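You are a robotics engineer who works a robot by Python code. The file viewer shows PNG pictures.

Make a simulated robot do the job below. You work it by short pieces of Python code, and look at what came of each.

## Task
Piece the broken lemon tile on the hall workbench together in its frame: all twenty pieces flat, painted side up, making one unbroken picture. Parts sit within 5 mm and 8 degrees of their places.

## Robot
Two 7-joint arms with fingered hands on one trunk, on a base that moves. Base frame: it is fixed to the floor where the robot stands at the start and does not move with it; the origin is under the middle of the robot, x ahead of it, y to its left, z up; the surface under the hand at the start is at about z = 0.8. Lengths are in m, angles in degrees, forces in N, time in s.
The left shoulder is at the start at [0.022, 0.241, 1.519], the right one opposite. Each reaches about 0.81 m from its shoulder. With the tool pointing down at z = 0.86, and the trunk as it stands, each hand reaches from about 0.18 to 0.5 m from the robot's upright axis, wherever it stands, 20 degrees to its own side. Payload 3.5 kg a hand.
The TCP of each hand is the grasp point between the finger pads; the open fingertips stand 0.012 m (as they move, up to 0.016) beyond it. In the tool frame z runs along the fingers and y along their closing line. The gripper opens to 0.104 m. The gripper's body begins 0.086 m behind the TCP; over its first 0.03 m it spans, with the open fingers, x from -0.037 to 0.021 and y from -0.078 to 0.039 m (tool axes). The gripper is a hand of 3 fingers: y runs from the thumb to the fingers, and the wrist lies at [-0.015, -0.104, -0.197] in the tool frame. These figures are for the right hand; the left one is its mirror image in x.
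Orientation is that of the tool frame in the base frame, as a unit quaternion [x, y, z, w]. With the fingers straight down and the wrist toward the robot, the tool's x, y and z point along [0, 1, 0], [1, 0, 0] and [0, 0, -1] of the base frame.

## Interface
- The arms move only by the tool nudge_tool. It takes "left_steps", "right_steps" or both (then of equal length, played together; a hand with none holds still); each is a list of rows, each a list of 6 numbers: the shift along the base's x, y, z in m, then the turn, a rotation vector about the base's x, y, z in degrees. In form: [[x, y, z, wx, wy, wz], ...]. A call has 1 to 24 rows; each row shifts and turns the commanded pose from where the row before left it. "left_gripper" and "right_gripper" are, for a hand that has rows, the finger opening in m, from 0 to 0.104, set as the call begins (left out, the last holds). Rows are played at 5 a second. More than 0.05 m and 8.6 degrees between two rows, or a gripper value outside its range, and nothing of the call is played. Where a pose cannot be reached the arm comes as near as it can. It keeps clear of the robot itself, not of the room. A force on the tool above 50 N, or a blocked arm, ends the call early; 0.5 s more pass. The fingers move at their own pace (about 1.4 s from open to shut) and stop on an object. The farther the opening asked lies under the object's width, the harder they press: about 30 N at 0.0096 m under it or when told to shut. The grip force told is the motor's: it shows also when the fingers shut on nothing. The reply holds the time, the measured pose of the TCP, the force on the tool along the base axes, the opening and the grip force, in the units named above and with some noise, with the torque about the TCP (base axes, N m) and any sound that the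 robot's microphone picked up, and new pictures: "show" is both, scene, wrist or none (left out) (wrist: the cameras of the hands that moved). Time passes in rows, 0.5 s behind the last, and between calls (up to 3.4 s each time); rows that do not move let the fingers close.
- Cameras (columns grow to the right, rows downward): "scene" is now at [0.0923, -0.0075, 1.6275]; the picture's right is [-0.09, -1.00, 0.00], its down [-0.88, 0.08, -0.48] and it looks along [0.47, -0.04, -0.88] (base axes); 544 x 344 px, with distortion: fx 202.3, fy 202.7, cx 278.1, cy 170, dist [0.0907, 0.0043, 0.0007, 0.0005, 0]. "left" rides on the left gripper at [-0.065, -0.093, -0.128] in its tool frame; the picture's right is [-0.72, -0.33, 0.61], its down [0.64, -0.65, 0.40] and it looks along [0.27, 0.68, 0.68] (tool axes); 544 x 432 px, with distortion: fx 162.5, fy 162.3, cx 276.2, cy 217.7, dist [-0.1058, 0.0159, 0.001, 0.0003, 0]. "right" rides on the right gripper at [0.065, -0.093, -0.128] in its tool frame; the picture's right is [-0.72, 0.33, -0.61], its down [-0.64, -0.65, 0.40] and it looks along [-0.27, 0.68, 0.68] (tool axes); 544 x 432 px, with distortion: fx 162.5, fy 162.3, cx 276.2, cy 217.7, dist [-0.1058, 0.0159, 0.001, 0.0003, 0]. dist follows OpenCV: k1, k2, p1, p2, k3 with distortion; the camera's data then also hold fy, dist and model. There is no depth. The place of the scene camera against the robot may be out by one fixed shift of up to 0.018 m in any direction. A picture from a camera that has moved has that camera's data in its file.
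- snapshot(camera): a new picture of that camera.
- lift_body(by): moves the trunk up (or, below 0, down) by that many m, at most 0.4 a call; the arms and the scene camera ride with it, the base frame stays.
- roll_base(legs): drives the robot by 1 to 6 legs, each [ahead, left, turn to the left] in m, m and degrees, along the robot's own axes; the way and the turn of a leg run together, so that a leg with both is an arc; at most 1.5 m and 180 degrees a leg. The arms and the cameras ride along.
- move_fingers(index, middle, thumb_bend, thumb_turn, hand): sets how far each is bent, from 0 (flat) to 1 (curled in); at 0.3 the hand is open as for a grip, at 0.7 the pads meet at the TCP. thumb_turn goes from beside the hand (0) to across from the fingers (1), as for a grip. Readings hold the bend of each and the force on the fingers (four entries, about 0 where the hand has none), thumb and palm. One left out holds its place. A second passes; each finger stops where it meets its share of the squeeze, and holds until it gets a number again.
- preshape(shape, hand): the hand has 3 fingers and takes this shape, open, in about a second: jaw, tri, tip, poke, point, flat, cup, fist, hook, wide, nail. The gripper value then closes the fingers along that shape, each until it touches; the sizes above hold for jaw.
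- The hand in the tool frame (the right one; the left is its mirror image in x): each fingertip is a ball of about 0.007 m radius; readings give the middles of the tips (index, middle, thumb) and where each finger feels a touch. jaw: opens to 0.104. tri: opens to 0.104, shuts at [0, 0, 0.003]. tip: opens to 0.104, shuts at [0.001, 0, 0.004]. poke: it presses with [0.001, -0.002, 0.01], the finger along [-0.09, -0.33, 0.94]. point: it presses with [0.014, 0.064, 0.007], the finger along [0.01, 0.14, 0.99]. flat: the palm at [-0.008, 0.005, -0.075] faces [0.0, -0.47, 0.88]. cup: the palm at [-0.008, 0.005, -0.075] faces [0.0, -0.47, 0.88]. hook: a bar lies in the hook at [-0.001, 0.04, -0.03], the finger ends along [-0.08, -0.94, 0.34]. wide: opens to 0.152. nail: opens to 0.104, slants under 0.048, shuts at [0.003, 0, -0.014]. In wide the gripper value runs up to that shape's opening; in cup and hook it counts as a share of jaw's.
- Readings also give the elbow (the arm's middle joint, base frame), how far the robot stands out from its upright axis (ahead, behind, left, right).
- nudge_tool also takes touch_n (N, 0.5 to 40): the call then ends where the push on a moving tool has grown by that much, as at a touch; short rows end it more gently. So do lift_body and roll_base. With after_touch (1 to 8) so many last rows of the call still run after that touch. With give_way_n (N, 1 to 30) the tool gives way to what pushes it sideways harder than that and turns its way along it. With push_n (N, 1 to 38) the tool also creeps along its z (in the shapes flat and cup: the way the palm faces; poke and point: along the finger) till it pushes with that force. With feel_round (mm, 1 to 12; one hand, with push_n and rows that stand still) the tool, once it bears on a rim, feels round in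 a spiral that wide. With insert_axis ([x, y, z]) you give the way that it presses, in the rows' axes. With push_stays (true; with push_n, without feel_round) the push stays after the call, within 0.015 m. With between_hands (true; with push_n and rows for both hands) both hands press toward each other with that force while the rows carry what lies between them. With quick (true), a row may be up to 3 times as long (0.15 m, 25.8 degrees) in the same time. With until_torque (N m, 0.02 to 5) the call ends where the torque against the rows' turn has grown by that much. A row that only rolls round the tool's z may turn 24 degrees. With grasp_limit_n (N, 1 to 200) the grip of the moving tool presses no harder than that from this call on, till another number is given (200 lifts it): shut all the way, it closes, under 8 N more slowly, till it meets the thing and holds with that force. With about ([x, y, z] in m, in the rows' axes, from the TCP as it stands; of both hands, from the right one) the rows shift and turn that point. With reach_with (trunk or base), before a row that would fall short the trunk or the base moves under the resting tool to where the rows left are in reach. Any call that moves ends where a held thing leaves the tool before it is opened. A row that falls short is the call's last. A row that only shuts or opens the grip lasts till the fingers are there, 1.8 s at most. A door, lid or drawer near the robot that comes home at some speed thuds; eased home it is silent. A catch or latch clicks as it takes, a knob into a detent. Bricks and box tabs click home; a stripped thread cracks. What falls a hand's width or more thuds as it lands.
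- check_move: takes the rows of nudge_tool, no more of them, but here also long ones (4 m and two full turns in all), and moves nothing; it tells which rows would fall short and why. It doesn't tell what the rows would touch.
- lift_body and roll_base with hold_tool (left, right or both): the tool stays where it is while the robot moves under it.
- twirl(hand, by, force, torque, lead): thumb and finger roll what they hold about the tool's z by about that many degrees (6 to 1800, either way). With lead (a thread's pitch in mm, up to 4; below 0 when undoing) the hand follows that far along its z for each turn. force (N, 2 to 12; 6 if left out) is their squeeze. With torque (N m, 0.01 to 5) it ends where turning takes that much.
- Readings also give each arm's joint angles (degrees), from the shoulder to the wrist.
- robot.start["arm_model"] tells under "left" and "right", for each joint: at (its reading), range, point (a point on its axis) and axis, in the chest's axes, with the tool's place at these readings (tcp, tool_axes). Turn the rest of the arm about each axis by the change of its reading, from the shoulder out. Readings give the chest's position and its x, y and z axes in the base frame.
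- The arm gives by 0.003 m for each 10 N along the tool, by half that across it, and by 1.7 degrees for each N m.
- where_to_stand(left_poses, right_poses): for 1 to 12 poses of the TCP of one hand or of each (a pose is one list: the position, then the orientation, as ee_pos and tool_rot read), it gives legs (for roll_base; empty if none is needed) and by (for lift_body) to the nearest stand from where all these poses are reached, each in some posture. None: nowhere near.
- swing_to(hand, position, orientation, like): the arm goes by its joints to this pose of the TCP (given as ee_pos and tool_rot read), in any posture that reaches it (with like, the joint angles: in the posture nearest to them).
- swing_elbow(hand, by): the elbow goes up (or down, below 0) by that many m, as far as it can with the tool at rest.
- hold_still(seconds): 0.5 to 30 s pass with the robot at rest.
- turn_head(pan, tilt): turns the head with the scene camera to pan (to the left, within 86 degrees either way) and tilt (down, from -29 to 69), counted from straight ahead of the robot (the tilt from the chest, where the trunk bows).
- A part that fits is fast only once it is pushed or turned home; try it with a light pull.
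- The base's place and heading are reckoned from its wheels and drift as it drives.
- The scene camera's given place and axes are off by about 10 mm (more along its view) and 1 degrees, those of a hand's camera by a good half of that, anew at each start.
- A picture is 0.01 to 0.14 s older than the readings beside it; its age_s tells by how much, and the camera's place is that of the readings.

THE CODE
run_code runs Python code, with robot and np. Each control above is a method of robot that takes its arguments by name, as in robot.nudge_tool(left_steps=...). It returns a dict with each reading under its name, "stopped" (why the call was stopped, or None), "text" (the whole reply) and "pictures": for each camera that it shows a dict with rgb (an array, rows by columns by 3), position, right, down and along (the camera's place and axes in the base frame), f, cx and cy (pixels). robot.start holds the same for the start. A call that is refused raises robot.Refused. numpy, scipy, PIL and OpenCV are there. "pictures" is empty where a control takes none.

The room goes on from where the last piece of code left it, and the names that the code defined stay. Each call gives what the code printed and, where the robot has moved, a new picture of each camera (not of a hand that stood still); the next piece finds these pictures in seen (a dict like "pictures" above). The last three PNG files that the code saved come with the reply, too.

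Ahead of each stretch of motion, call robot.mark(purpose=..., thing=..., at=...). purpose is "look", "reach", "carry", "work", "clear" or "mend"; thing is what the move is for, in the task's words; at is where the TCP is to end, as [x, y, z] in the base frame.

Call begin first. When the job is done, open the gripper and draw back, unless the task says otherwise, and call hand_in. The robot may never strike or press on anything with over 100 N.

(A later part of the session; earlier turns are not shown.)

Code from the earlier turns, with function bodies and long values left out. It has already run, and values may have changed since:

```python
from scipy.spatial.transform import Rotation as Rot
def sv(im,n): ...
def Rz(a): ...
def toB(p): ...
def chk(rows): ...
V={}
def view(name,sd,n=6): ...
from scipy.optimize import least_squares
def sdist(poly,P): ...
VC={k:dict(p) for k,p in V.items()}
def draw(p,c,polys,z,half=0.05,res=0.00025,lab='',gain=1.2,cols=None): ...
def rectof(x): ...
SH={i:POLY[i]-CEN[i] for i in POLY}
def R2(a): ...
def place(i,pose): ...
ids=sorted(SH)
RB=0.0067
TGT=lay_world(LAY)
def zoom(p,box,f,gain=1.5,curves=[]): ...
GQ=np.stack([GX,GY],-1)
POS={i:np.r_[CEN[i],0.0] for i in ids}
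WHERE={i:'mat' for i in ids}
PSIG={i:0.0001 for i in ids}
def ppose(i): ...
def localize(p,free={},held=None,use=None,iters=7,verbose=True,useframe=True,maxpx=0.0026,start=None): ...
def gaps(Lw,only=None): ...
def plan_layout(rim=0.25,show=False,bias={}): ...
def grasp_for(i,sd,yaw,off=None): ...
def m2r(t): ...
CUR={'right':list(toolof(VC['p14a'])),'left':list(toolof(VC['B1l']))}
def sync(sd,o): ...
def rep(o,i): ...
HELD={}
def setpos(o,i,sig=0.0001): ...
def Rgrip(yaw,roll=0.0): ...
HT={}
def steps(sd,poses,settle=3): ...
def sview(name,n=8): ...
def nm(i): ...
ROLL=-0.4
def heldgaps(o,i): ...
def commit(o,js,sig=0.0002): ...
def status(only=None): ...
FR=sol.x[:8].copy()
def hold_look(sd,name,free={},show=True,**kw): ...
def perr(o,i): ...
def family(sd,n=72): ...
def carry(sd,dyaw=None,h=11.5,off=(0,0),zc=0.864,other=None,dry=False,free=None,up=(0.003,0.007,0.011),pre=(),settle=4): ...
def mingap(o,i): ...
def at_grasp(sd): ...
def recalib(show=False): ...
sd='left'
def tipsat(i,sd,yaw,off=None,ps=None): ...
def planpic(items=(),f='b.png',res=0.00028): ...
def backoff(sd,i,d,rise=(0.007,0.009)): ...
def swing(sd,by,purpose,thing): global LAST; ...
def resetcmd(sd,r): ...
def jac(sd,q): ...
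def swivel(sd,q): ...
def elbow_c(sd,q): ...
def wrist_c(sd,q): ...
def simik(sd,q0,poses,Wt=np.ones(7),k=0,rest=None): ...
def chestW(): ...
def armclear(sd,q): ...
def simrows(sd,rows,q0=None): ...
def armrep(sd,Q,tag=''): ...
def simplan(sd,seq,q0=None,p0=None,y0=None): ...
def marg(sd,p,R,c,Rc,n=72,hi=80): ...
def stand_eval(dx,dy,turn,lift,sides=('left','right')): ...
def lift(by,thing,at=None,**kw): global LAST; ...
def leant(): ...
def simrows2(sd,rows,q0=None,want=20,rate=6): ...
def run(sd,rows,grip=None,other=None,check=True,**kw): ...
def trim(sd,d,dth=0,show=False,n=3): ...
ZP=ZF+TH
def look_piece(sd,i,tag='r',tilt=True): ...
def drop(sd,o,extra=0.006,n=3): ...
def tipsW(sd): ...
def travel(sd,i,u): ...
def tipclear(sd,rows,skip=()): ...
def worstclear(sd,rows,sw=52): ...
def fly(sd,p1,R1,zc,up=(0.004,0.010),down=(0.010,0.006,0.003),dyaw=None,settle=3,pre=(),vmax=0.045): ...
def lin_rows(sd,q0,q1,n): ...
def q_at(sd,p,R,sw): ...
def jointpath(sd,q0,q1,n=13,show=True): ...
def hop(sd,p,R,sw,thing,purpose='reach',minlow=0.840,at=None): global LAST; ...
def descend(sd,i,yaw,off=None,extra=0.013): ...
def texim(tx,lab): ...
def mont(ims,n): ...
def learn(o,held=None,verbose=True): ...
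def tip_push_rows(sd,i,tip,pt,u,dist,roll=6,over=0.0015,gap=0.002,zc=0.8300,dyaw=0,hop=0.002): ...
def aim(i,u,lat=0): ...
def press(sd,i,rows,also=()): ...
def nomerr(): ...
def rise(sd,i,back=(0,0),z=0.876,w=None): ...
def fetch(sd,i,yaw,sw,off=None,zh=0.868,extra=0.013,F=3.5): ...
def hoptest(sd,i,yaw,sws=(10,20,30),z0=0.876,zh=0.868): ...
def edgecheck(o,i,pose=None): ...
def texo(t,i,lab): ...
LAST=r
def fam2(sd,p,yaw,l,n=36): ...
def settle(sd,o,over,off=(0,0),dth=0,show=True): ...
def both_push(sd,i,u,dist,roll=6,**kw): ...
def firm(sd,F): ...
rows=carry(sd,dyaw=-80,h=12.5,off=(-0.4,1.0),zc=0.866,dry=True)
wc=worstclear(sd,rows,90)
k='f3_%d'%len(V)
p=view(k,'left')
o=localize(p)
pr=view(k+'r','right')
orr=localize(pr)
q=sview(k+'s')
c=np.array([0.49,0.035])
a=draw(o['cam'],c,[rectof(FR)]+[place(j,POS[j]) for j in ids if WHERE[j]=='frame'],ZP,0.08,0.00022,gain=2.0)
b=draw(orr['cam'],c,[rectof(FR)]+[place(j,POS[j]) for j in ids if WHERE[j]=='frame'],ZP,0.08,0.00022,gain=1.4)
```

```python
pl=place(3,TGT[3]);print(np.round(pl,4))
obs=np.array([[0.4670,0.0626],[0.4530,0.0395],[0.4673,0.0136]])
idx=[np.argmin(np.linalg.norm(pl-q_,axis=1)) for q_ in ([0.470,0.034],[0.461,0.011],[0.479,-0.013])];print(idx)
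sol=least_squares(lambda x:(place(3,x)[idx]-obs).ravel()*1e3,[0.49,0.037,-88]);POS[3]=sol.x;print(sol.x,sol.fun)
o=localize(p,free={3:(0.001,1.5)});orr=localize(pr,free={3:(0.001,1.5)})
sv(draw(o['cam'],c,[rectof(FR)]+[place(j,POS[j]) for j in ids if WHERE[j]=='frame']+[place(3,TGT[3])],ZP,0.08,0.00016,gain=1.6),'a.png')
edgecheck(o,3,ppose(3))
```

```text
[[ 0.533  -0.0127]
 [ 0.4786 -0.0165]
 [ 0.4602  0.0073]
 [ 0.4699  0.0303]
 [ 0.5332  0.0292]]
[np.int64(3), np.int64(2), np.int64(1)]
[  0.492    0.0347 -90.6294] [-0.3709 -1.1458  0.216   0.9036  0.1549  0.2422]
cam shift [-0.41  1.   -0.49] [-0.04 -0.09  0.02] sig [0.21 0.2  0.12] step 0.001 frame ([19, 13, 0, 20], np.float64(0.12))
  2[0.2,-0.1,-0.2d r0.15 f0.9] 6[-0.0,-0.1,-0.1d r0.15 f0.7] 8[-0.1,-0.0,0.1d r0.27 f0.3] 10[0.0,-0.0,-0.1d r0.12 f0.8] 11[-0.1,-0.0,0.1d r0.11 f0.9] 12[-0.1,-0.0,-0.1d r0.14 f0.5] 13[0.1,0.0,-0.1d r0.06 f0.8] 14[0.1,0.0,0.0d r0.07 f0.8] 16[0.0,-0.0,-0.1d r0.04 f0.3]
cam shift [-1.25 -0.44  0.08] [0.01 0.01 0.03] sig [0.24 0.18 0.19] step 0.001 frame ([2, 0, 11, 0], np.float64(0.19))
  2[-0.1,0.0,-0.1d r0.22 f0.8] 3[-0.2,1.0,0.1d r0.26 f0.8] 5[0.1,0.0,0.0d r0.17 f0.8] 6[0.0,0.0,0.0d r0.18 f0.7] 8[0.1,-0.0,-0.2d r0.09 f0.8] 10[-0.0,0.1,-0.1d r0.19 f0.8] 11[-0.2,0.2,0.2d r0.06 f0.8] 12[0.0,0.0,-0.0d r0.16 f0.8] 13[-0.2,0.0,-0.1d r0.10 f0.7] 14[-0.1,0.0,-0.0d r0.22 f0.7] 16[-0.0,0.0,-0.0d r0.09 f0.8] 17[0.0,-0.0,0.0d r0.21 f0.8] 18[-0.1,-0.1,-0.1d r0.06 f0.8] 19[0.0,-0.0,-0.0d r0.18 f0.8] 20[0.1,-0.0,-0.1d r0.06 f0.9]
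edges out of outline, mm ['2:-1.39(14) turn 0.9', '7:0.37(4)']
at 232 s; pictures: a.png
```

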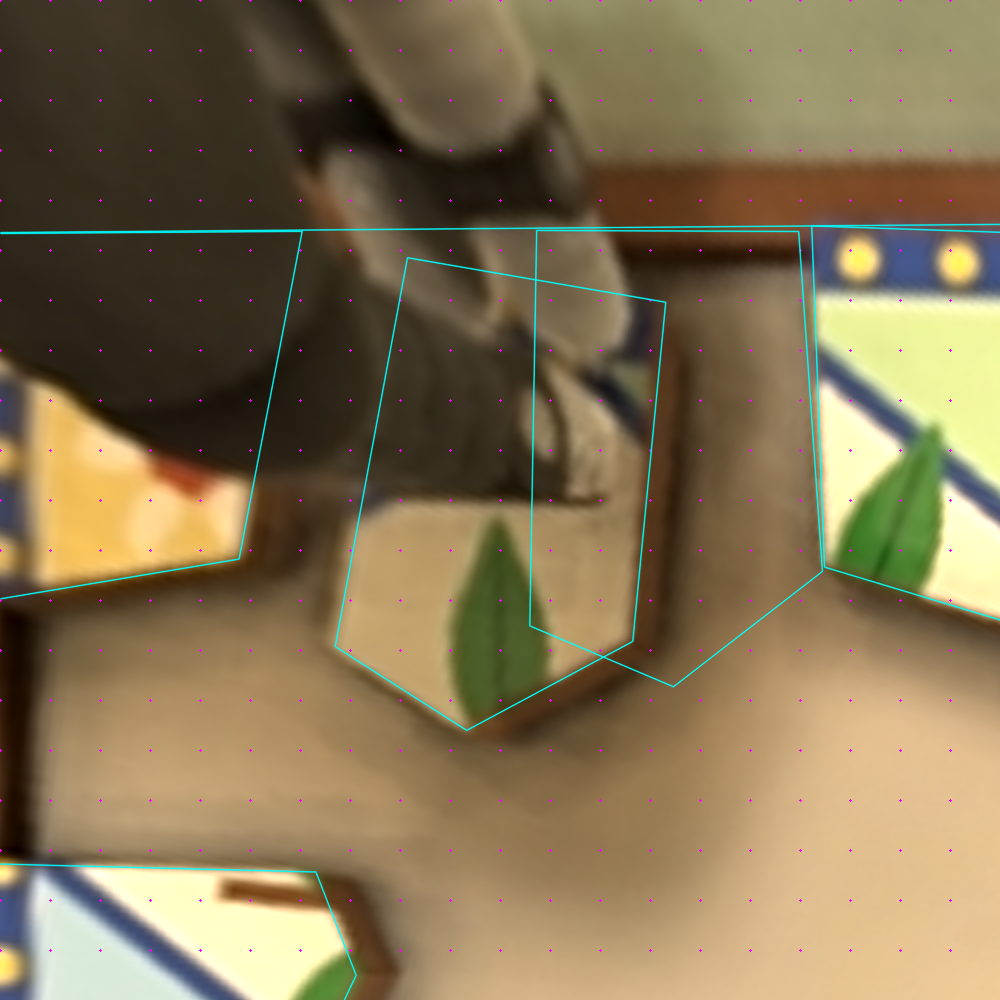

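```python
setpos(orr,3,0.0005);POS[3][1]+=0.0002;print(POS[3])
def simpush(i,pt,u,L,c=None,n=40):
    ps=POS[i].copy();loc=R2(-ps[2])@(np.array(pt)-ps[:2]);u=np.array(u,float)/np.linalg.norm(u)
    if c is None: ins=sdist(SH[i],GQ)<0;c=np.linalg.norm(GQ[ins],axis=1).mean()
    for k in range(n):
        r=R2(ps[2])@loc;t=np.array([-r[1],r[0]]);F=np.linalg.solve(np.eye(2)+np.outer(t,t)/c**2,u*L/n);ps=ps+np.r_[F,np.degrees(t@F/c**2)]
    return ps
pl=place(3,POS[3]);vx=pl[3];print(vx)
for a in (-50,-55,-58,-61,-64,-68):
    for L in (0.014,0.018):
        ps=simpush(3,vx,R2(a)[:,0],L);print(a,L,np.round((ps-TGT[3])*[1e3,1e3,1],1),np.round(gaps({3:ps})[(3,'F')],1))
```

```text
[  0.4917   0.0358 -90.564 ]
[0.4664 0.0626]
-50 0.014 [ 1.9 17.5 -8.4] [-4.3  2.2]
-50 0.018 [ 4.6 14.7 -8. ] [-7.  -0.6]
-55 0.014 [ 1.7 17.5 -6.7] [-3.6  1.8]
-55 0.018 [ 4.4 14.7 -5.8] [-6.1 -1.3]
-58 0.014 [ 1.5 17.6 -5.8] [-3.2  1.5]
-58 0.018 [ 4.1 14.8 -4.5] [-5.4 -1.6]
-61 0.014 [ 1.3 17.7 -4.8] [-2.7  1.4]
-61 0.018 [ 3.9 14.9 -3.3] [-4.7 -1.9]
-64 0.014 [ 1.  17.8 -3.9] [-2.1  1.2]
-64 0.018 [ 3.5 15.1 -2. ] [-4. -2.]
-68 0.014 [ 0.6 18.  -2.7] [-1.3  1.2]
-68 0.018 [ 3.  15.4 -0.4] [-2.9 -2.1]
at 232 s; pictures: none, as the robot has not moved
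```

```python
def stroke(sd,i,tip,pt,u,L,roll,dyaw=0,gap=0.0025,zc=0.830,zsafe=0.842,step=0.004,dry=False,purpose='mend',pre=(),direct=False):
    u=np.array(u,float)/np.linalg.norm(u);T=np.array(LAST[sd+'_fingertips']);tl=T[list(np.atleast_1d(tip))].mean(0)
    p0,R0=CUR[sd];a=roll*(-1 if tl[1]<0 else 1);Rf=lambda f:Rz(dyaw*f)@R0@Rot.from_euler('x',a*f,degrees=True).as_matrix()
    c0=p0+R0@tl;cs=np.r_[np.array(pt)-u*(RB+gap),zc];way=[]
    for d in pre: c0=c0+d;way.append((c0,0))
    n=int(max(np.ceil(np.linalg.norm((cs-c0)[:2])/0.02),np.ceil(np.hypot(dyaw,roll)/5),2));zt=zc if direct else zsafe
    for f in np.arange(1,n+1)/n:
        s=f*f*(3-2*f)*0.5+f*0.5;way.append((np.r_[c0[:2]+(cs[:2]-c0[:2])*s,c0[2]+(zt-c0[2])*s],f))
    if not direct: way+=[(np.r_[cs[:2],(zsafe+zc)/2],1),(cs,1)]
    way+=[(cs,1)];m=int(np.ceil((L+gap)/step));way+=[(cs+np.r_[u*(L+gap)*k/m,0],1) for k in range(1,m+1)]
    rows=steps(sd,[(c-Rf(f)@tl,Rf(f)) for c,f in way],settle=1);tipclear(sd,rows)
    if dry: armrep(sd,simrows(sd,rows));print(chk({sd:rows}));return rows
    robot.mark(purpose=purpose,thing=nm(i),at=toB(m2r(CUR[sd][0]+rows[:,:3].sum(0))).tolist())
    r=run(sd,rows);print(r.get(sd+'_touch'),r.get(sd+'_mean force'));return r
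rows=stroke(sd,3,2,vx,R2(-71)[:,0],0.015,13,dyaw=-8,dry=True)
```

```text
0 [0.8559 0.855  0.8531] ['3:19.9', '3:18.9', '3:17.0']
1 [0.8551 0.8543 0.8489] ['3:19.0', '3:18.7', '3:12.8']
2 [0.8543 0.8535 0.8448] ['3:18.5', '1:17.4', '3:8.7']
3 [0.8548 0.8541 0.842 ] ['1:18.8', '1:18.0', '3:8.9']
4 [0.8488 0.8481 0.836 ] ['1:12.8', '1:12.0', '3:4.6']
5 [0.8428 0.8421 0.83  ] ['1:6.9', '1:6.0', '3:2.5']
7 [0.8428 0.8421 0.83  ] ['1:7.7', '1:6.0', '3:-1.0']
8 [0.8428 0.8421 0.83  ] ['3:8.9', '1:6.0', '3:-4.4']
9 [0.8428 0.8421 0.83  ] ['3:7.6', '1:6.0', '3:-6.1']
10 [0.8428 0.8421 0.83  ] ['3:6.8', '1:6.0', '3:-6.1']
11 [0.8428 0.8421 0.83  ] ['3:6.7', '1:6.0', '3:-6.1']
  arm: wall 67 mm, bench 121 mm, joint margin 22 (j3), |j6|min 82, end elbow [0.391 0.299 1.16 ] sw 111
every row is in reach
left fingertips at the last pose, as now bent (base frame): [[0.591, 0.023, 0.837], [0.591, 0.04, 0.839], [0.572, 0.024, 0.835]]
at 232 s; pictures: scene, left
```

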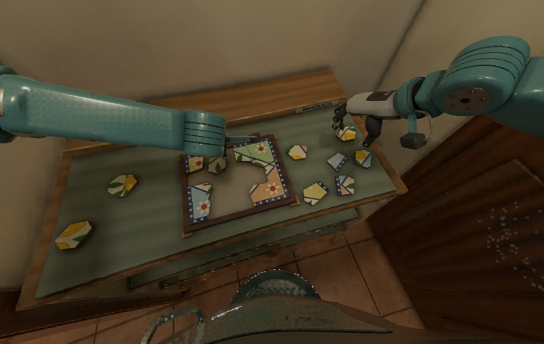

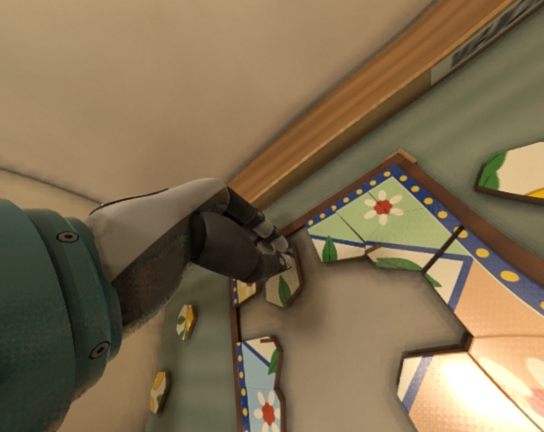

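```python
LAST['left_fingertips']=[[-0.0061,0.0297,0.004],[0.0112,0.0297,0.004],[0.0,-0.0300,0.003]]
rows=stroke(sd,3,2,vx,R2(-71)[:,0],0.015,13,dyaw=-8,dry=True)
robot.mark(purpose='mend',thing=nm(3),at=toB(m2r(CUR[sd][0]+rows[:,:3].sum(0))).tolist())
r=run(sd,rows[:6].tolist()+[[0]*6],grip=0.046)
k='m_%d'%len(V);o=localize(view(k,sd),free={3:(0.001,1.5)});sync(sd,o);T=tipsW(sd);u=R2(-71)[:,0];cs=np.r_[vx-u*(RB+0.0025),0.830];print(np.round(T,4),cs)
if np.abs(T[2]-cs).max()<0.002 and max(r['left_finger forces'])<0.5:
    d=np.r_[cs[:2]+u*0.0175-T[2][:2],0,0,0,0];r=run(sd,[d/5]*5+[[0]*6],check=False);print(r.get('left_touch'))
    POS[3]=simpush(3,vx,u,0.014);k='m_%d'%len(V);o=localize(view(k,sd),free={3:(0.002,3)});sync(sd,o)
    orr=localize(view(k+'r','right'),free={3:(0.002,3)})
    sv(draw(o['cam'],c,[rectof(FR)]+[place(j,POS[j]) for j in ids if WHERE[j]=='frame'],ZP,0.08,0.00016,gain=1.6),'a.png')
```

```text
0 [0.8556 0.8557 0.8529] ['3:19.8', '3:19.6', '3:16.8']
1 [0.855  0.855  0.8489] ['3:18.9', '3:19.4', '3:12.8']
2 [0.8542 0.8543 0.8448] ['3:18.5', '1:18.2', '3:8.7']
3 [0.8548 0.8548 0.842 ] ['1:18.8', '1:18.7', '3:8.9']
4 [0.8488 0.8488 0.836 ] ['1:12.8', '1:12.7', '3:4.6']
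5 [0.8428 0.8428 0.83  ] ['1:6.9', '1:6.7', '3:2.5']
7 [0.8428 0.8428 0.83  ] ['1:7.7', '1:6.7', '3:-1.0']
8 [0.8428 0.8428 0.83  ] ['3:8.8', '1:6.7', '3:-4.4']
9 [0.8428 0.8428 0.83  ] ['3:7.5', '1:6.7', '3:-6.1']
10 [0.8428 0.8428 0.83  ] ['3:6.8', '1:6.7', '3:-6.1']
11 [0.8428 0.8428 0.83  ] ['3:6.7', '1:6.7', '3:-6.1']
  arm: wall 68 mm, bench 121 mm, joint margin 21 (j3), |j6|min 82, end elbow [0.391 0.299 1.16 ] sw 111
every row is in reach
left fingertips at the last pose, as now bent (base frame): [[0.589, 0.022, 0.837], [0.589, 0.039, 0.839], [0.571, 0.023, 0.835]]
  arm: wall 68 mm, bench 121 mm, joint margin 21 (j3), |j6|min 82, end elbow [0.387 0.314 1.162] sw 112
  arm: wall 68 mm, bench 121 mm, joint margin 21 (j3), |j6|min 82, end elbow [0.387 0.314 1.162] sw 112
left t 233.3 stop None pos [0.4938 0.0717 0.8407] err mm [-1.1 -0.3 -0.4] rot err [ 0.03  0.05 -0.1 ] yaw 1.8 
   F [0.0, 0.1, -0.4] w 0.0446 g 0.0 q [88.5, 31.2, -125.1, 117.3, 14.9, -83.1, 123.7] elb [0.385 0.314 1.16 ] 
   tips [[-0.0061, 0.03, 0.0038], [0.0112, 0.029, 0.0047], [-0.0001, -0.0313, 0.0028]] ff [0.1, 0.0, 0.0, 0.0, 0.0, 0.1] chest [ 0.0417 -0.0087  1.2182]
cam shift [-0.74 -0.21 -0.88] [-0.07  0.01 -0.04] sig [0.18 0.24 0.16] step 0.003 frame ([0, 0, 0, 12], np.float64(0.29))
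  1[0.0,0.4,0.1d r0.14 f0.3] 2[0.1,-0.2,-0.1d r0.15 f0.8] 3[0.3,-0.2,0.5d r0.06 f0.8] 6[-0.0,-0.1,-0.1d r0.13 f0.7] 11[-0.1,-0.1,0.1d r0.06 f0.9] 13[0.0,-0.0,-0.1d r0.06 f0.8] 14[0.0,0.0,0.1d r0.08 f0.8]
[[0.5217 0.0673 0.8431]
 [0.5205 0.0845 0.842 ]
 [0.4617 0.0716 0.83  ]] [0.4634 0.0713 0.83  ]
left t 235.2 stop None pos [0.5035 0.0556 0.8402] err mm [ 1.2  0.4 -0.9] rot err [-0.13  0.06 -0.12] yaw 1.8 
   F [0.0, 0.9, 0.0] w 0.0448 g 0.1 q [88.2, 28.0, -124.1, 113.6, 16.9, -82.2, 123.4] elb [0.394 0.298 1.159] 
   tips [[-0.0061, 0.03, 0.0038], [0.0112, 0.029, 0.0047], [-0.0001, -0.0313, 0.0028]] ff [0.0, 0.1, 0.0, 0.0, 0.0, 0.0] chest [ 0.0403 -0.0086  1.2199]
None
cam shift [-0.62  0.38 -1.21] [-0.1  -0.05  0.03] sig [0.18 0.24 0.16] step 0.000 frame ([0, 0, 0, 15], np.float64(0.36))
  1[0.0,0.1,0.1d r0.11 f0.1] 2[0.1,-0.1,-0.1d r0.15 f0.9] 3[-1.2,-2.5,1.1d r0.08 f0.8] 6[-0.1,-0.0,-0.1d r0.16 f0.7] 11[-0.1,-0.1,0.1d r0.06 f0.9] 13[0.1,0.0,-0.1d r0.07 f0.8] 14[0.0,0.0,0.1d r0.07 f0.8]
cam shift [-1.27 -0.5   0.09] [ 0.02 -0.    0.03] sig [0.24 0.18 0.19] step 0.001 frame ([2, 0, 11, 0], np.float64(0.09))
  2[-0.0,0.1,-0.1d r0.21 f0.8] 3[-1.3,-2.3,1.3d r0.16 f0.8] 5[0.1,0.0,0.0d r0.19 f0.8] 6[0.0,-0.0,0.0d r0.22 f0.7] 8[0.1,-0.0,-0.2d r0.09 f0.8] 10[-0.0,0.1,-0.1d r0.20 f0.8] 11[-0.1,0.2,0.1d r0.06 f0.8] 12[0.0,0.1,-0.0d r0.23 f0.8] 13[-0.1,0.1,-0.1d r0.10 f0.7] 14[-0.1,0.0,-0.0d r0.21 f0.7] 16[-0.0,0.0,-0.0d r0.09 f0.8] 17[0.0,-0.0,0.0d r0.21 f0.8] 18[-0.1,-0.1,-0.1d r0.06 f0.8] 19[0.0,-0.0,-0.0d r0.17 f0.8] 20[0.1,-0.0,-0.1d r0.06 f0.9]
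at 235 s; pictures: scene, left, a.png
```

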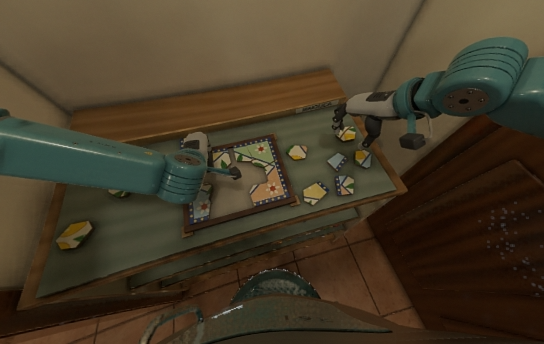

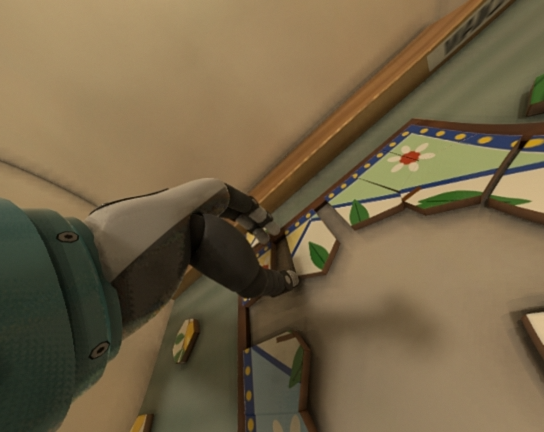

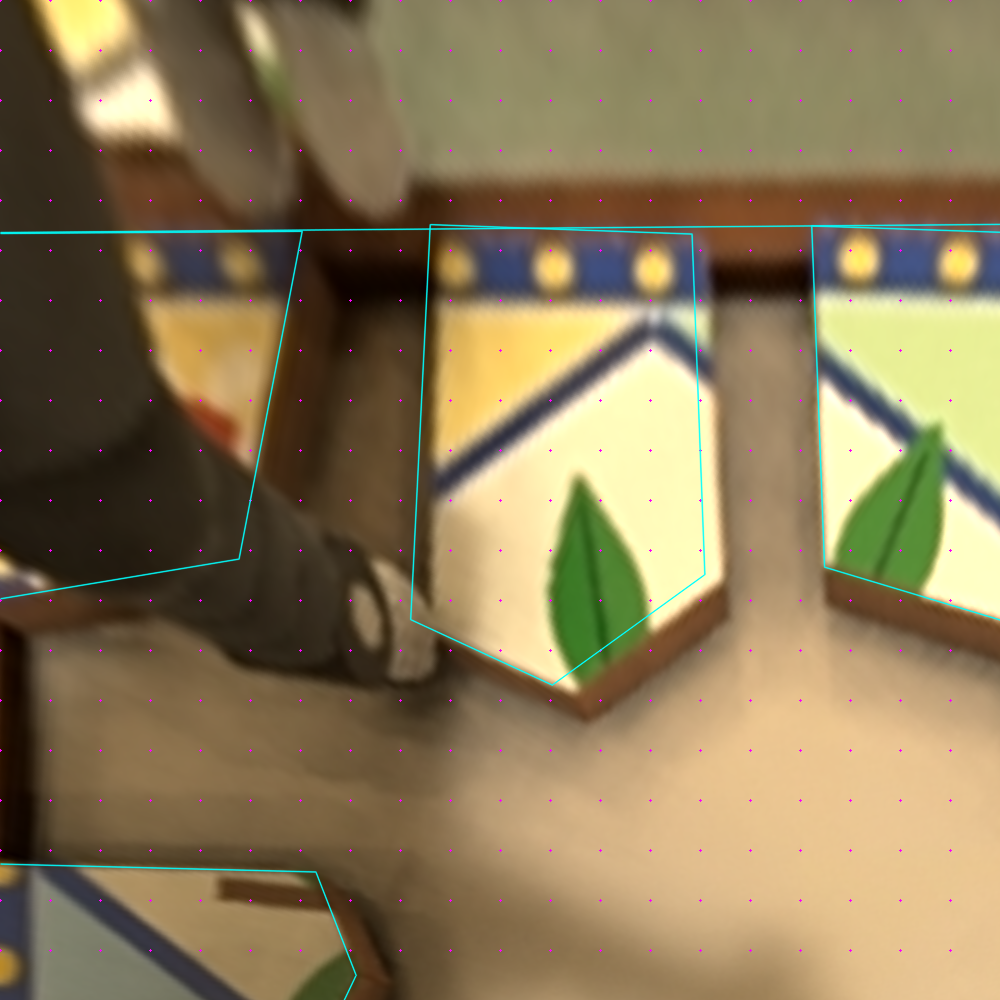

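```python
setpos(o,3,0.0003);print(POS[3],gaps({j:POS[j] for j in (2,3)},[3]))
u=np.array([0.12,-0.993]);pl=place(3,POS[3]);f=(0.4965-pl[3,0])/(pl[4,0]-pl[3,0]);pt=pl[3]+(pl[4]-pl[3])*f
L=gaps({j:POS[j] for j in (2,3)},[3])[(2,3)].min()*1e-3
r=stroke(sd,3,2,pt,u,L+0.002,0,direct=True,pre=[[0,0.003,0]],gap=0.003)
POS[3]=POS[3]+[0.0005,-L,0];o=look_piece(sd,3,'p');status([2])
```

```text
[  0.4985   0.0237 -81.793 ] {(2, 3): array([16.2757, 17.3598]), (3, 'F'): array([0.8851, 1.9142])}
0 [0.8424 0.8413 0.8294] ['3:8.8', '1:5.2', '3:4.3']
1 [0.8427 0.8416 0.8297] ['rim:11.3', '1:8.1', '3:3.6']
2 [0.843 0.842 0.83 ] ['rim:13.3', 'rim:11.8', '3:2.9']
4 [0.843 0.842 0.83 ] ['rim:13.4', 'rim:12.0', '3:-0.6']
5 [0.843 0.842 0.83 ] ['rim:13.6', 'rim:12.2', '3:-4.1']
6 [0.843 0.842 0.83 ] ['rim:13.8', 'rim:12.3', '3:-6.1']
7 [0.843 0.842 0.83 ] ['rim:14.0', 'rim:12.5', '3:-6.1']
8 [0.843 0.842 0.83 ] ['rim:14.1', 'rim:12.7', '3:-6.1']
9 [0.843 0.842 0.83 ] ['rim:14.3', 'rim:12.9', '3:-6.1']
left t 237.5 stop None pos [0.5286 0.0355 0.8419] err mm [-1.8  0.6  0.2] rot err [ 0.03  0.05 -0.1 ] yaw 1.8 
   F [0.1, 1.3, 0.3] w 0.0448 g 0.0 q [88.4, 24.7, -122.0, 106.6, 19.9, -78.5, 120.6] elb [0.395 0.28  1.16 ] 
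   tips [[-0.0061, 0.03, 0.0038], [0.0112, 0.029, 0.0047], [0.0013, -0.0308, 0.0025]] ff [0.0, 0.0, 0.0, 0.0, 0.5, 0.2] chest [ 0.0404 -0.0087  1.22  ]
[None, None, [-0.0064, -0.032, 0.0041]] None
3 [0.4989 0.0062 0.8296] [  0.34   0.72 -81.75] sig [0.37 0.19 0.46 0.24 0.28 0.15]
cam shift [-1.1   1.1  -0.63] [-0.08  0.05 -0.02] sig [0.17 0.22 0.14] step 0.001 frame ([23, 6, 0, 15], np.float64(0.09))
  1[0.0,0.1,-0.1d r0.11 f0.2] 2[0.5,-0.4,0.7d r0.15 f0.9] 3[0.1,-1.1,-0.1d r0.08 f0.8] 6[-0.1,-0.0,-0.1d r0.20 f0.3] 11[-0.2,-0.1,0.3d r0.08 f0.8] 13[0.1,-0.0,-0.1d r0.06 f0.8] 14[0.1,0.0,0.1d r0.07 f0.8]
shift [ 0.13 -1.08 -0.12]
gaps {(2, 3): [-0.4, -0.0], (3, 'F'): [0.4, 1.5]}
gaps {(2, 3): [-0.4, -0.0], (2, 13): [-0.1, 1.2], (2, 11): [-0.2, -0.0], (2, 'F'): [-0.3, 0.8]}
at 238 s; pictures: scene, left, a.png
```

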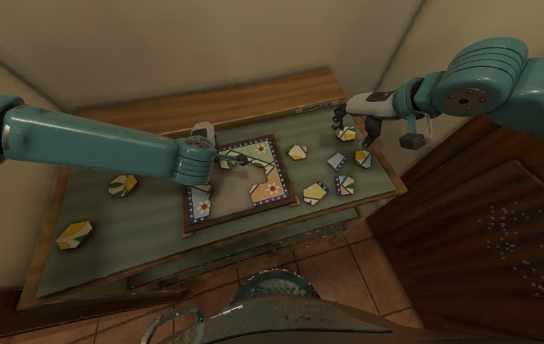

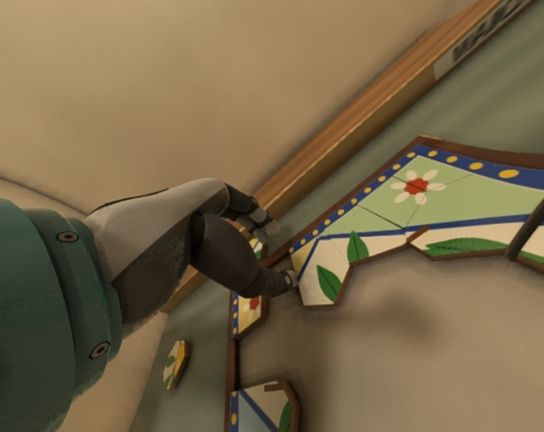

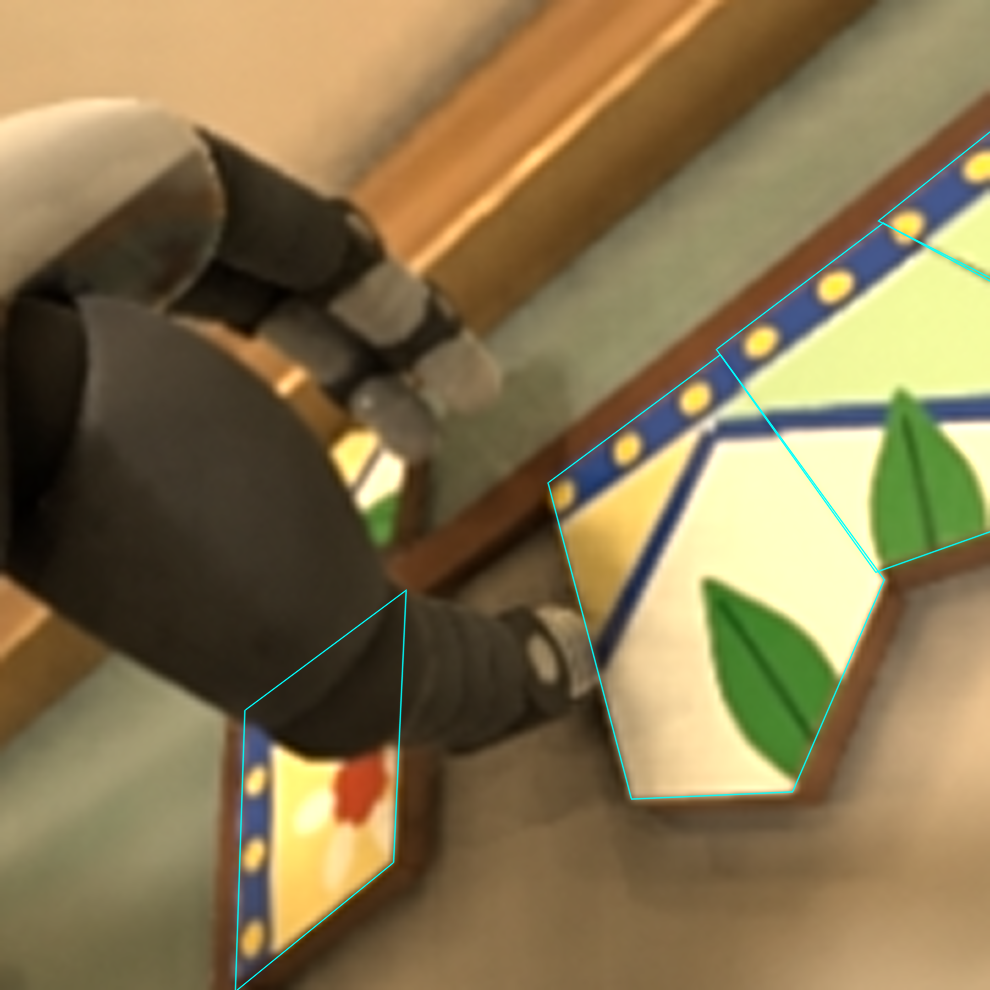

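```python
plan_layout(rim=0.1,show=True);nomerr()
for z0 in (0.88,0.90): print(z0);hoptest(sd,4,-102,sws=(15,25),z0=z0,zh=0.885)
g4=grasp_for(4,sd,-102);print(g4)
for sw in (15,22,30):
    qa=q_at(sd,np.r_[g4['tcp'],0.885],Rgrip(-102,ROLL),sw);d_=np.r_[TGT[4][:2]-g4['tcp'],0]
    rs=np.r_[[[0,0,-0.061,0,0,0],[0,0,0.035,0,0,0]],np.tile(np.r_[d_/6,0,0,0.4],(6,1)),[[0,0,-0.02,0,0,0]]];Q=simrows(sd,rs,qa);armrep(sd,Q)
```

```text
planned gaps min 0.09 mean 1.06 max 3.28
{(1, 20): [1.8, 1.2], (1, 4): [1.3, 0.6], (3, 20): [1.2, 2.5], (3, 7): [0.8, 1.3], (3, 15): [0.1, 0.7], (2, 15): [0.7, 1.5], (11, 15): [1.0, 1.3], (11, 16): [3.3, 2.3], (10, 16): [1.0, 0.3], (5, 16): [1.0, 1.1], (8, 19): [1.2, 1.1], (8, 9): [0.9, 0.6], (8, 16): [1.3, 1.1], (17, 19): [1.3, 1.2], (17, 18): [0.8, 0.8], (12, 17): [1.0, 1.0], (12, 18): [1.2, 1.0], (6, 18): [1.8, 1.1], (6, 7): [1.4, 3.0], (4, 20): [1.7, 1.3], (4, 6): [1.1, 0.7], (4, 7): [0.9, 0.9], (18, 19): [1.1, 1.8], (7, 20): [0.9, 0.9], (7, 18): [0.6, 0.9], (7, 9): [0.7, 0.9], (7, 15): [1.5, 1.2], (9, 19): [0.6, 0.6], (9, 18): [1.0, 1.1], (9, 15): [0.8, 0.5], (9, 16): [0.9, 1.2], (15, 16): [0.4, 0.6], (20, 'F'): [0.6, 0.9], (19, 'N'): [0.5, 0.4], (17, 'N'): [0.6, 0.6], (4, 'L'): [1.0, 0.6]}
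{1: [0.5, 0.8, 0.2], 2: [0.5, -1.0, -1.4], 3: [0.1, -1.5, -1.8], 5: [-1.2, -1.2, 0.2], 6: [-1.2, 1.6, -0.2], 8: [-1.1, -1.8, 0.8], 10: [-1.8, -1.5, 0.2], 11: [1.6, -1.2, -0.6], 12: [-0.9, 0.8, 0.0], 13: [1.1, -0.8, -0.4], 14: [0.9, -1.4, 0.6]}
0.88
  arm: wall 95 mm, bench 137 mm, joint margin 13 (j6), |j6|min 81, end elbow [0.346 0.246 1.04 ] sw 15
   sw 15 [  54.   13.   -9.   58.   54. -102.  -82.] low 0.860 high 0.962 xmax 0.598
  arm: wall 95 mm, bench 144 mm, joint margin 17 (j6), |j6|min 81, end elbow [0.348 0.264 1.047] sw 25
   sw 25 [ 56.  17. -18.  58.  63. -98. -80.] low 0.860 high 0.938 xmax 0.587
0.9
  arm: wall 91 mm, bench 137 mm, joint margin 13 (j6), |j6|min 82, end elbow [0.346 0.246 1.04 ] sw 15
   sw 15 [  54.   13.   -9.   58.   54. -102.  -82.] low 0.873 high 0.976 xmax 0.600
  arm: wall 91 mm, bench 144 mm, joint margin 17 (j6), |j6|min 82, end elbow [0.348 0.264 1.047] sw 25
   sw 25 [ 56.  17. -18.  58.  63. -98. -80.] low 0.873 high 0.952 xmax 0.589
{'i': 4, 'sd': 'left', 'yaw': -102, 'off': np.float64(0.0010000000000000009), 'tcp': array([0.5817, 0.102 ]), 'w': np.float64(0.06257943773580012), 'dy': np.float64(-0.0024720956449670387), 'angs': [-8, -8, -11], 'worst': np.float64(11.015504801426605)}
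  arm: wall 116 mm, bench 45 mm, joint margin 9 (j6), |j6|min 94, end elbow [0.233 0.268 0.948] sw 15
  arm: wall 87 mm, bench 55 mm, joint margin 15 (j6), |j6|min 91, end elbow [0.24  0.297 0.958] sw 24
  arm: wall 60 mm, bench 69 mm, joint margin 21 (j6), |j6|min 88, end elbow [0.249 0.323 0.972] sw 33
at 238 s; pictures: none, as the robot has not moved
```

```python
o=rise(sd,3,(0,0.003),z=0.885,w=0.074)
o=fetch(sd,4,-102,26,off=0.0015,zh=0.880,extra=0.012,F=4.5)
```

```text
left t 238.7 stop None pos [0.5307 0.0394 0.8859] err mm [0.3 1.5 0. ] rot err [-0.13  0.06 -0.12] yaw 1.8 
   F [-0.7, 0.9, 0.8] w 0.0756 g 0.0 q [93.9, 27.5, -119.7, 112.5, 24.7, -80.8, 117.8] elb [0.396 0.294 1.189] 
   tips [[-0.0065, 0.0439, 0.0033], [0.0108, 0.0433, 0.0038], [-0.0006, -0.0454, 0.0031]] ff [0.0, 0.0, 0.1, 0.0, 0.0, 0.1] chest [ 0.0405 -0.009   1.2179]
cam shift [-0.99  0.75 -0.52] [-0.07 -0.08  0.03] sig [0.22 0.21 0.16] step 0.001 frame ([25, 7, 0, 16], np.float64(0.13))
  1[0.0,0.3,-0.1d r0.12 f0.3] 2[0.1,-0.0,0.0d r0.14 f0.9] 3[-0.0,0.0,0.0d r0.07 f0.8] 4[-0.0,-0.0,0.0d r0.13 f0.4] 6[-0.1,-0.1,0.1d r0.20 f0.4] 7[0.0,0.0,-0.0d r0.21 f0.8] 11[-0.2,-0.1,0.3d r0.08 f0.9] 13[0.1,-0.0,-0.1d r0.06 f0.8] 14[0.1,0.0,0.1d r0.06 f0.8]
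gaps {(2, 3): [-0.3, 0.0], (3, 'F'): [0.4, 1.5]}
  arm: wall 91 mm, bench 141 mm, joint margin 18 (j6), |j6|min 81, end elbow [0.348 0.264 1.044] sw 25
lowest tip 0.864
left t 242.8 stop None pos [0.583  0.1031 0.8799] err mm [ 0.2  0.5 -0. ] rot err [-0.01 -0.08 -0.07] yaw -101.8 
   F [-0.3, 0.1, -0.5] w 0.0756 g 0.0 q [55.7, 18.1, -20.1, 57.5, 65.0, -96.5, -79.4] elb [0.348 0.268 1.045] 
   tips [[-0.0065, 0.0439, 0.0033], [0.0108, 0.0433, 0.0038], [-0.0006, -0.0454, 0.0031]] ff [0.1, 0.1, 0.0, 0.0, 0.0, 0.0] chest [ 0.0407 -0.0087  1.2177]
cam shift [ 0.2   0.87 -0.22] [-0.13  0.1  -0.16] sig [0.35 0.32 0.35] step 0.003 frame ([29, 0, 30, 4], np.float64(0.23))
  1[0.0,0.4,-0.0d r0.12 f0.8] 2[-0.1,0.0,0.0d r0.23 f0.8] 3[-0.1,-0.1,-0.1d r0.09 f0.8] 4[-0.0,-0.3,-0.1d r0.09 f0.8] 6[-0.2,-0.4,0.1d r0.17 f0.7] 12[-0.2,-0.0,0.0d r0.14 f0.8]
clear mm {4: (3.5, 2)} rows 8
  arm: wall 118 mm, bench 132 mm, joint margin 20 (j6), |j6|min 90, end elbow [0.345 0.258 1.038] sw 27
  arm: wall 118 mm, bench 132 mm, joint margin 20 (j6), |j6|min 90, end elbow [0.345 0.258 1.038] sw 27
left t 244.7 stop None pos [0.5837 0.1016 0.8235] err mm [ 0.2 -0.4 -1.2] rot err [ 0.09 -0.03 -0.22] yaw -101.8 
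   F [-0.4, 0.5, 0.4] w 0.0756 g 0.0 q [54.9, 15.9, -21.2, 47.2, 63.5, -89.8, -87.5] elb [0.343 0.258 1.043] 
   tips [[-0.0065, 0.0439, 0.0033], [0.0108, 0.0433, 0.0038], [-0.0006, -0.0454, 0.0031]] ff [0.1, 0.0, 0.1, 0.0, 0.1, 0.0] chest [ 0.0406 -0.0086  1.2177]
cam shift [ 0.45  0.88 -0.56] [-0.16  0.13 -0.06] sig [0.29 0.25 0.3 ] step 0.005 frame ([27, 0, 25, 4], np.float64(0.21))
  1[0.0,0.2,-0.1d r0.13 f0.8] 3[-0.2,-0.2,-0.2d r0.08 f0.8] 4[-0.0,-0.1,-0.0d r0.14 f0.7] 6[-0.2,-0.4,0.0d r0.11 f0.7] 12[-0.1,-0.0,-0.0d r0.14 f0.8]
tool error mm [0.75 0.15 0.44] [-0.06  0.05 -0.03] None
left t 246.3 stop None pos [0.5837 0.1018 0.8236] err mm [ 0.2 -0.2 -1.1] rot err [ 0.09 -0.03 -0.22] yaw -101.8 
   F [0.0, -0.5, -0.1] w 0.0586 g 4.3 q [54.9, 15.9, -21.2, 47.2, 63.5, -89.8, -87.5] elb [0.343 0.258 1.043] 
   tips [[-0.0058, 0.0327, 0.0032], [0.0109, 0.0355, 0.003], [0.0001, -0.0399, 0.0023]] ff [2.5, 1.4, 0.0, 0.0, 3.8, 0.0] chest [ 0.0407 -0.0086  1.2177]
[[-0.0055, 0.0276, 0.0035], [0.0123, 0.0299, 0.0032], [0.0016, -0.0337, 0.003]]
cam shift [ 0.49  1.   -0.52] [-0.15  0.14 -0.05] sig [0.29 0.26 0.3 ] step 0.005 frame ([27, 0, 25, 4], np.float64(0.26))
  1[-0.0,0.2,-0.0d r0.13 f0.8] 3[-0.2,-0.1,-0.2d r0.08 f0.8] 4[0.7,2.1,-0.1d r0.13 f0.6] 6[-0.2,-0.4,0.0d r0.11 f0.7] 12[-0.1,-0.0,-0.0d r0.14 f0.8]
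in hand [ 1.1  -2.09  2.79] tool [0.5819 0.1021 0.8243]
True
edges out of outline, mm ['6:-0.11(23) turn 0.2', 'rim:0.17(6)']
at 246 s; pictures: scene, left, a.png
```

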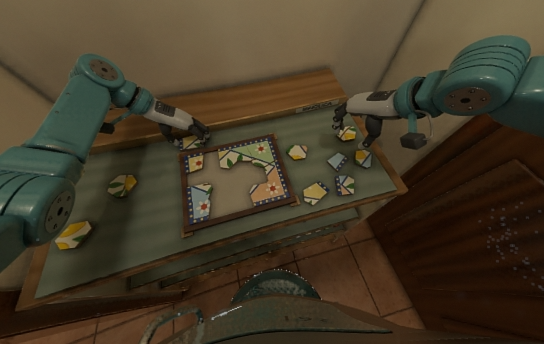

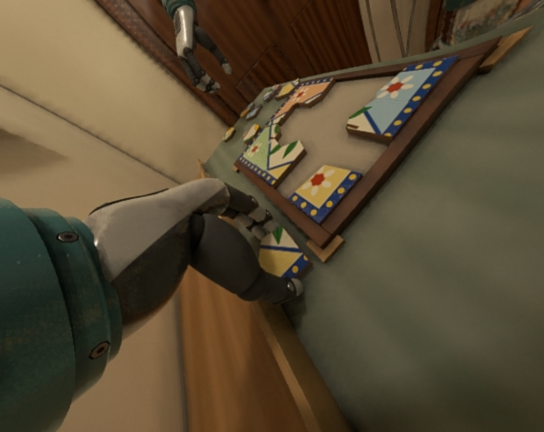

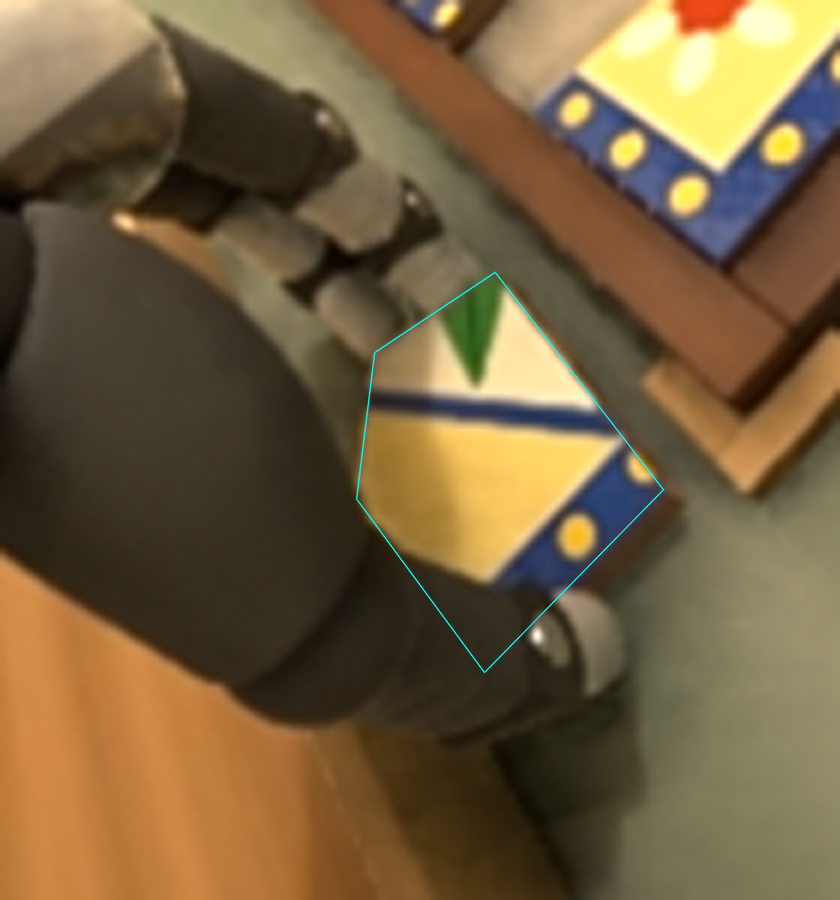

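```python
commit(o,[1,6,12]);plan_layout(rim=0.1);L_={i:(POS[i] if WHERE[i]=='frame' else TGT[i]) for i in ids};print({k:np.round(v,1).tolist() for k,v in gaps(L_,[4,6]).items()})
o=carry(sd,h=12.5,off=(0.1,-0.5),zc=0.858)
if o is not None: edgecheck(o,4)
```

```text
planned gaps min 0.09 mean 1.05 max 3.25
{(1, 4): [1.5, 0.7], (6, 12): [-0.3, -0.3], (6, 18): [1.4, 0.8], (6, 7): [1.1, 2.7], (4, 20): [1.7, 1.3], (4, 6): [1.2, 0.8], (4, 7): [0.9, 0.9], (6, 'L'): [-0.5, -0.4], (4, 'L'): [0.9, 0.6]}
clear mm {'lip': (6.8, 0), 1: (2.5, 10), 6: (2.5, 10)} rows 15
  arm: wall 72 mm, bench 61 mm, joint margin 18 (j6), |j6|min 90, end elbow [0.248 0.311 0.964] sw 29
  arm: wall 64 mm, bench 66 mm, joint margin 20 (j6), |j6|min 90, end elbow [0.25  0.32  0.969] sw 32
left t 249.4 stop None pos [0.4544 0.0864 0.8455] err mm [ 0.2 -0.2  0.4] rot err [ 0.03 -0.36  0.14] yaw -99.2 
   F [-0.8, -0.2, -0.2] w 0.0586 g 4.6 q [27.8, 22.0, -16.1, 98.4, 62.9, -95.8, -61.6] elb [0.245 0.308 0.962] 
   tips [[-0.0052, 0.0327, 0.0045], [0.0109, 0.0355, 0.003], [-0.0005, -0.0404, 0.0029]] ff [2.9, 1.4, 0.0, 0.1, 4.1, 0.0] chest [ 0.0406 -0.0086  1.2182]
[[-0.0047, 0.0281, 0.0038], [0.0125, 0.0304, 0.0042], [-0.0002, -0.033, 0.003]]
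cam shift [-0.25  1.39  0.36] [-0.06  0.03 -0.13] sig [0.39 0.29 0.38] step 0.001 frame ([1, 0, 38, 0], np.float64(0.11))
  6[0.0,-0.0,0.0d r0.19 f0.7] 8[0.0,0.0,-0.1d r0.12 f0.8] 12[-0.1,-0.1,-0.0d r0.19 f0.9]
  held moved (world axes) [ 0.11  0.09 -0.13] [0.32 2.12 0.82] rel 0.12 frac 0.63 sig [0.12 0.22 0.3  0.29 0.6  0.15]
piece 4 vs target: xy mm [-0.97  0.07] bottom over floor 12.70 rot [0.45 1.93 0.94]
gaps {(1, 4): [2.5, 2.4], (4, 6): [0.3, -1.0], (4, 'L'): [1.1, 0.1]}
err [-1.14  0.11 12.7   0.95]
edges out of outline, mm ['6:-0.27(22) turn 0.2', 'rim:0.30(7)']
at 249 s; pictures: scene, left, a.png
```

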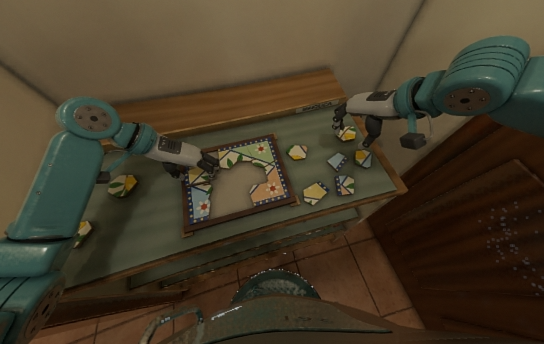

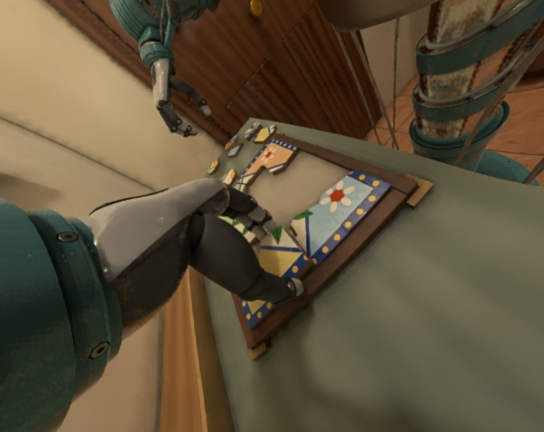

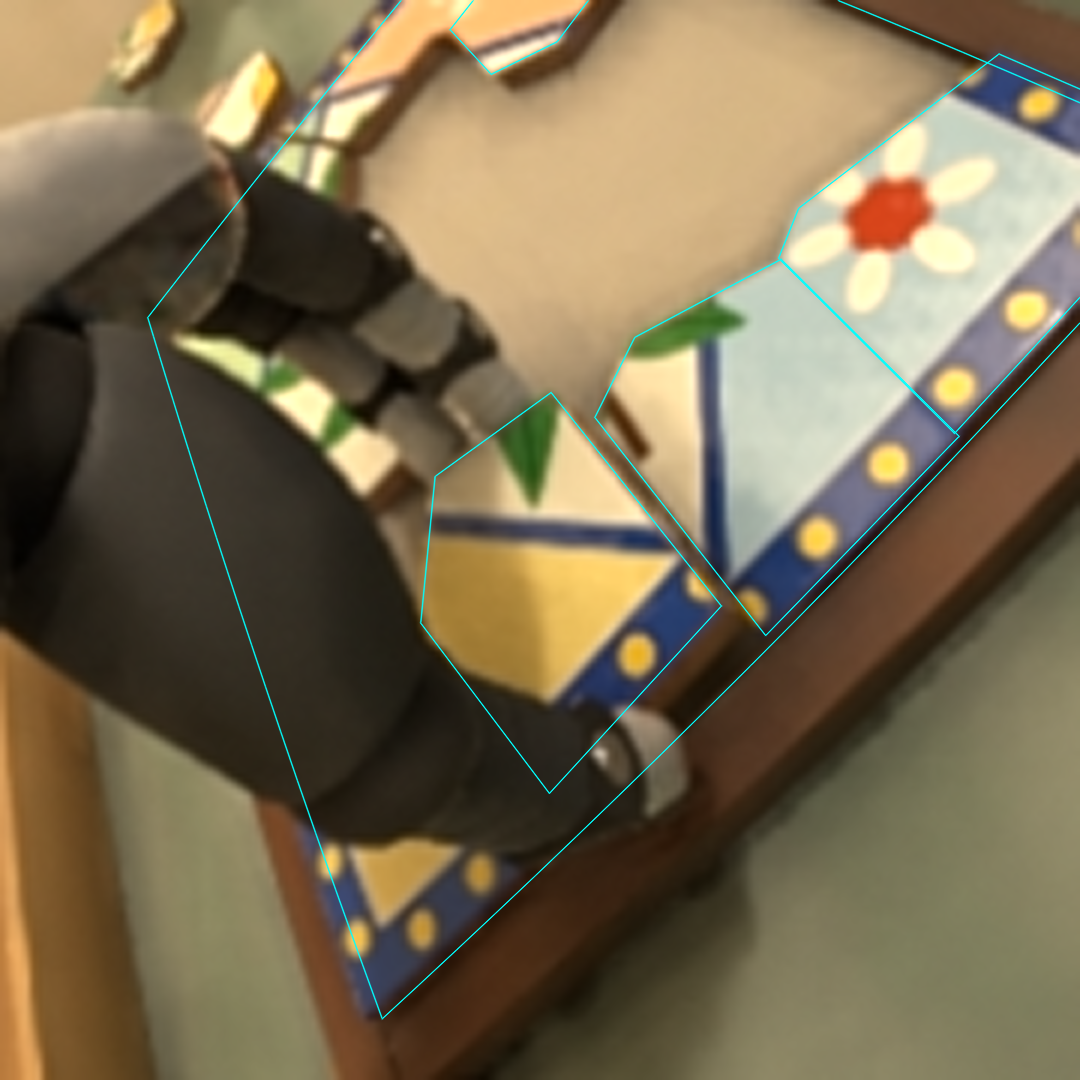

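```python
def trim(sd,d,dth=0,show=False,n=3):
    i=HELD[sd][0];d=np.array(d)*1e-3
    if d[2]<-0.0015: rows=[[d[0],d[1],d[2]*0.1,0,0,dth]]+([[0,0,d[2]*0.15,0,0,0],[0,0,d[2]*0.75,0,0,0]] if d[2]<-0.004 else [[0,0,d[2]*0.9,0,0,0]])
    else: rows=[[d[0],d[1],d[2],0,0,dth],[0]*6]
    r=run(sd,rows+[[0]*6]*n,check=False);print(r.get(sd+'_touch'),r.get(sd+'_mean force'))
    k='t%d_%d'%(i,len(V));o=hold_look(sd,k,show=show);o['name']=k;VC[k]=o['cam'];heldgaps(o,i);return o
o=settle(sd,o,5.9,off=(0.1,-0.1))
if mingap(o,4)>0.15 and perr(o,4)[2]<7.5: o=drop(sd,o);learn(o)
```

```text
left t 250.7 stop None pos [0.456  0.0873 0.8379] err mm [ 0.6  0.8 -0.4] rot err [-0.07 -0.23 -0.06] yaw -100.4 
   F [-0.3, -0.4, -0.1] w 0.0586 g 4.0 q [28.1, 21.9, -16.7, 96.6, 63.0, -95.2, -63.5] elb [0.246 0.308 0.964] 
   tips [[-0.0052, 0.0327, 0.0045], [0.0109, 0.0355, 0.003], [-0.0005, -0.0404, 0.0029]] ff [2.9, 1.3, 0.0, 0.0, 4.1, 0.0] chest [ 0.0406 -0.0085  1.2182]
[[-0.0046, 0.0278, 0.0039], [0.0118, 0.0303, 0.0046], [-0.0007, -0.0344, 0.003]] [-0.2, 0.1, -0.57]
cam shift [0.08 0.96 0.14] [-0.05  0.09 -0.07] sig [0.37 0.27 0.35] step 0.001 frame ([2, 0, 38, 0], np.float64(0.1))
  6[0.0,-0.0,-0.0d r0.16 f0.7] 8[-0.0,0.0,-0.1d r0.12 f0.8] 12[-0.1,-0.0,-0.0d r0.19 f0.9]
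  held moved (world axes) [ 0.12  0.06 -0.13] [0.29 2.09 0.82] rel 0.12 frac 0.63 sig [0.11 0.23 0.3  0.29 0.6  0.15]
piece 4 vs target: xy mm [ 0.78 -0.08] bottom over floor 5.92 rot [ 0.35  1.88 -0.07]
gaps {(1, 4): [1.0, 0.2], (4, 6): [1.6, 1.3], (4, 'L'): [0.9, 0.7]}
err [ 0.61 -0.05  5.92 -0.06]
at 251 s; pictures: scene, left, a.png
```

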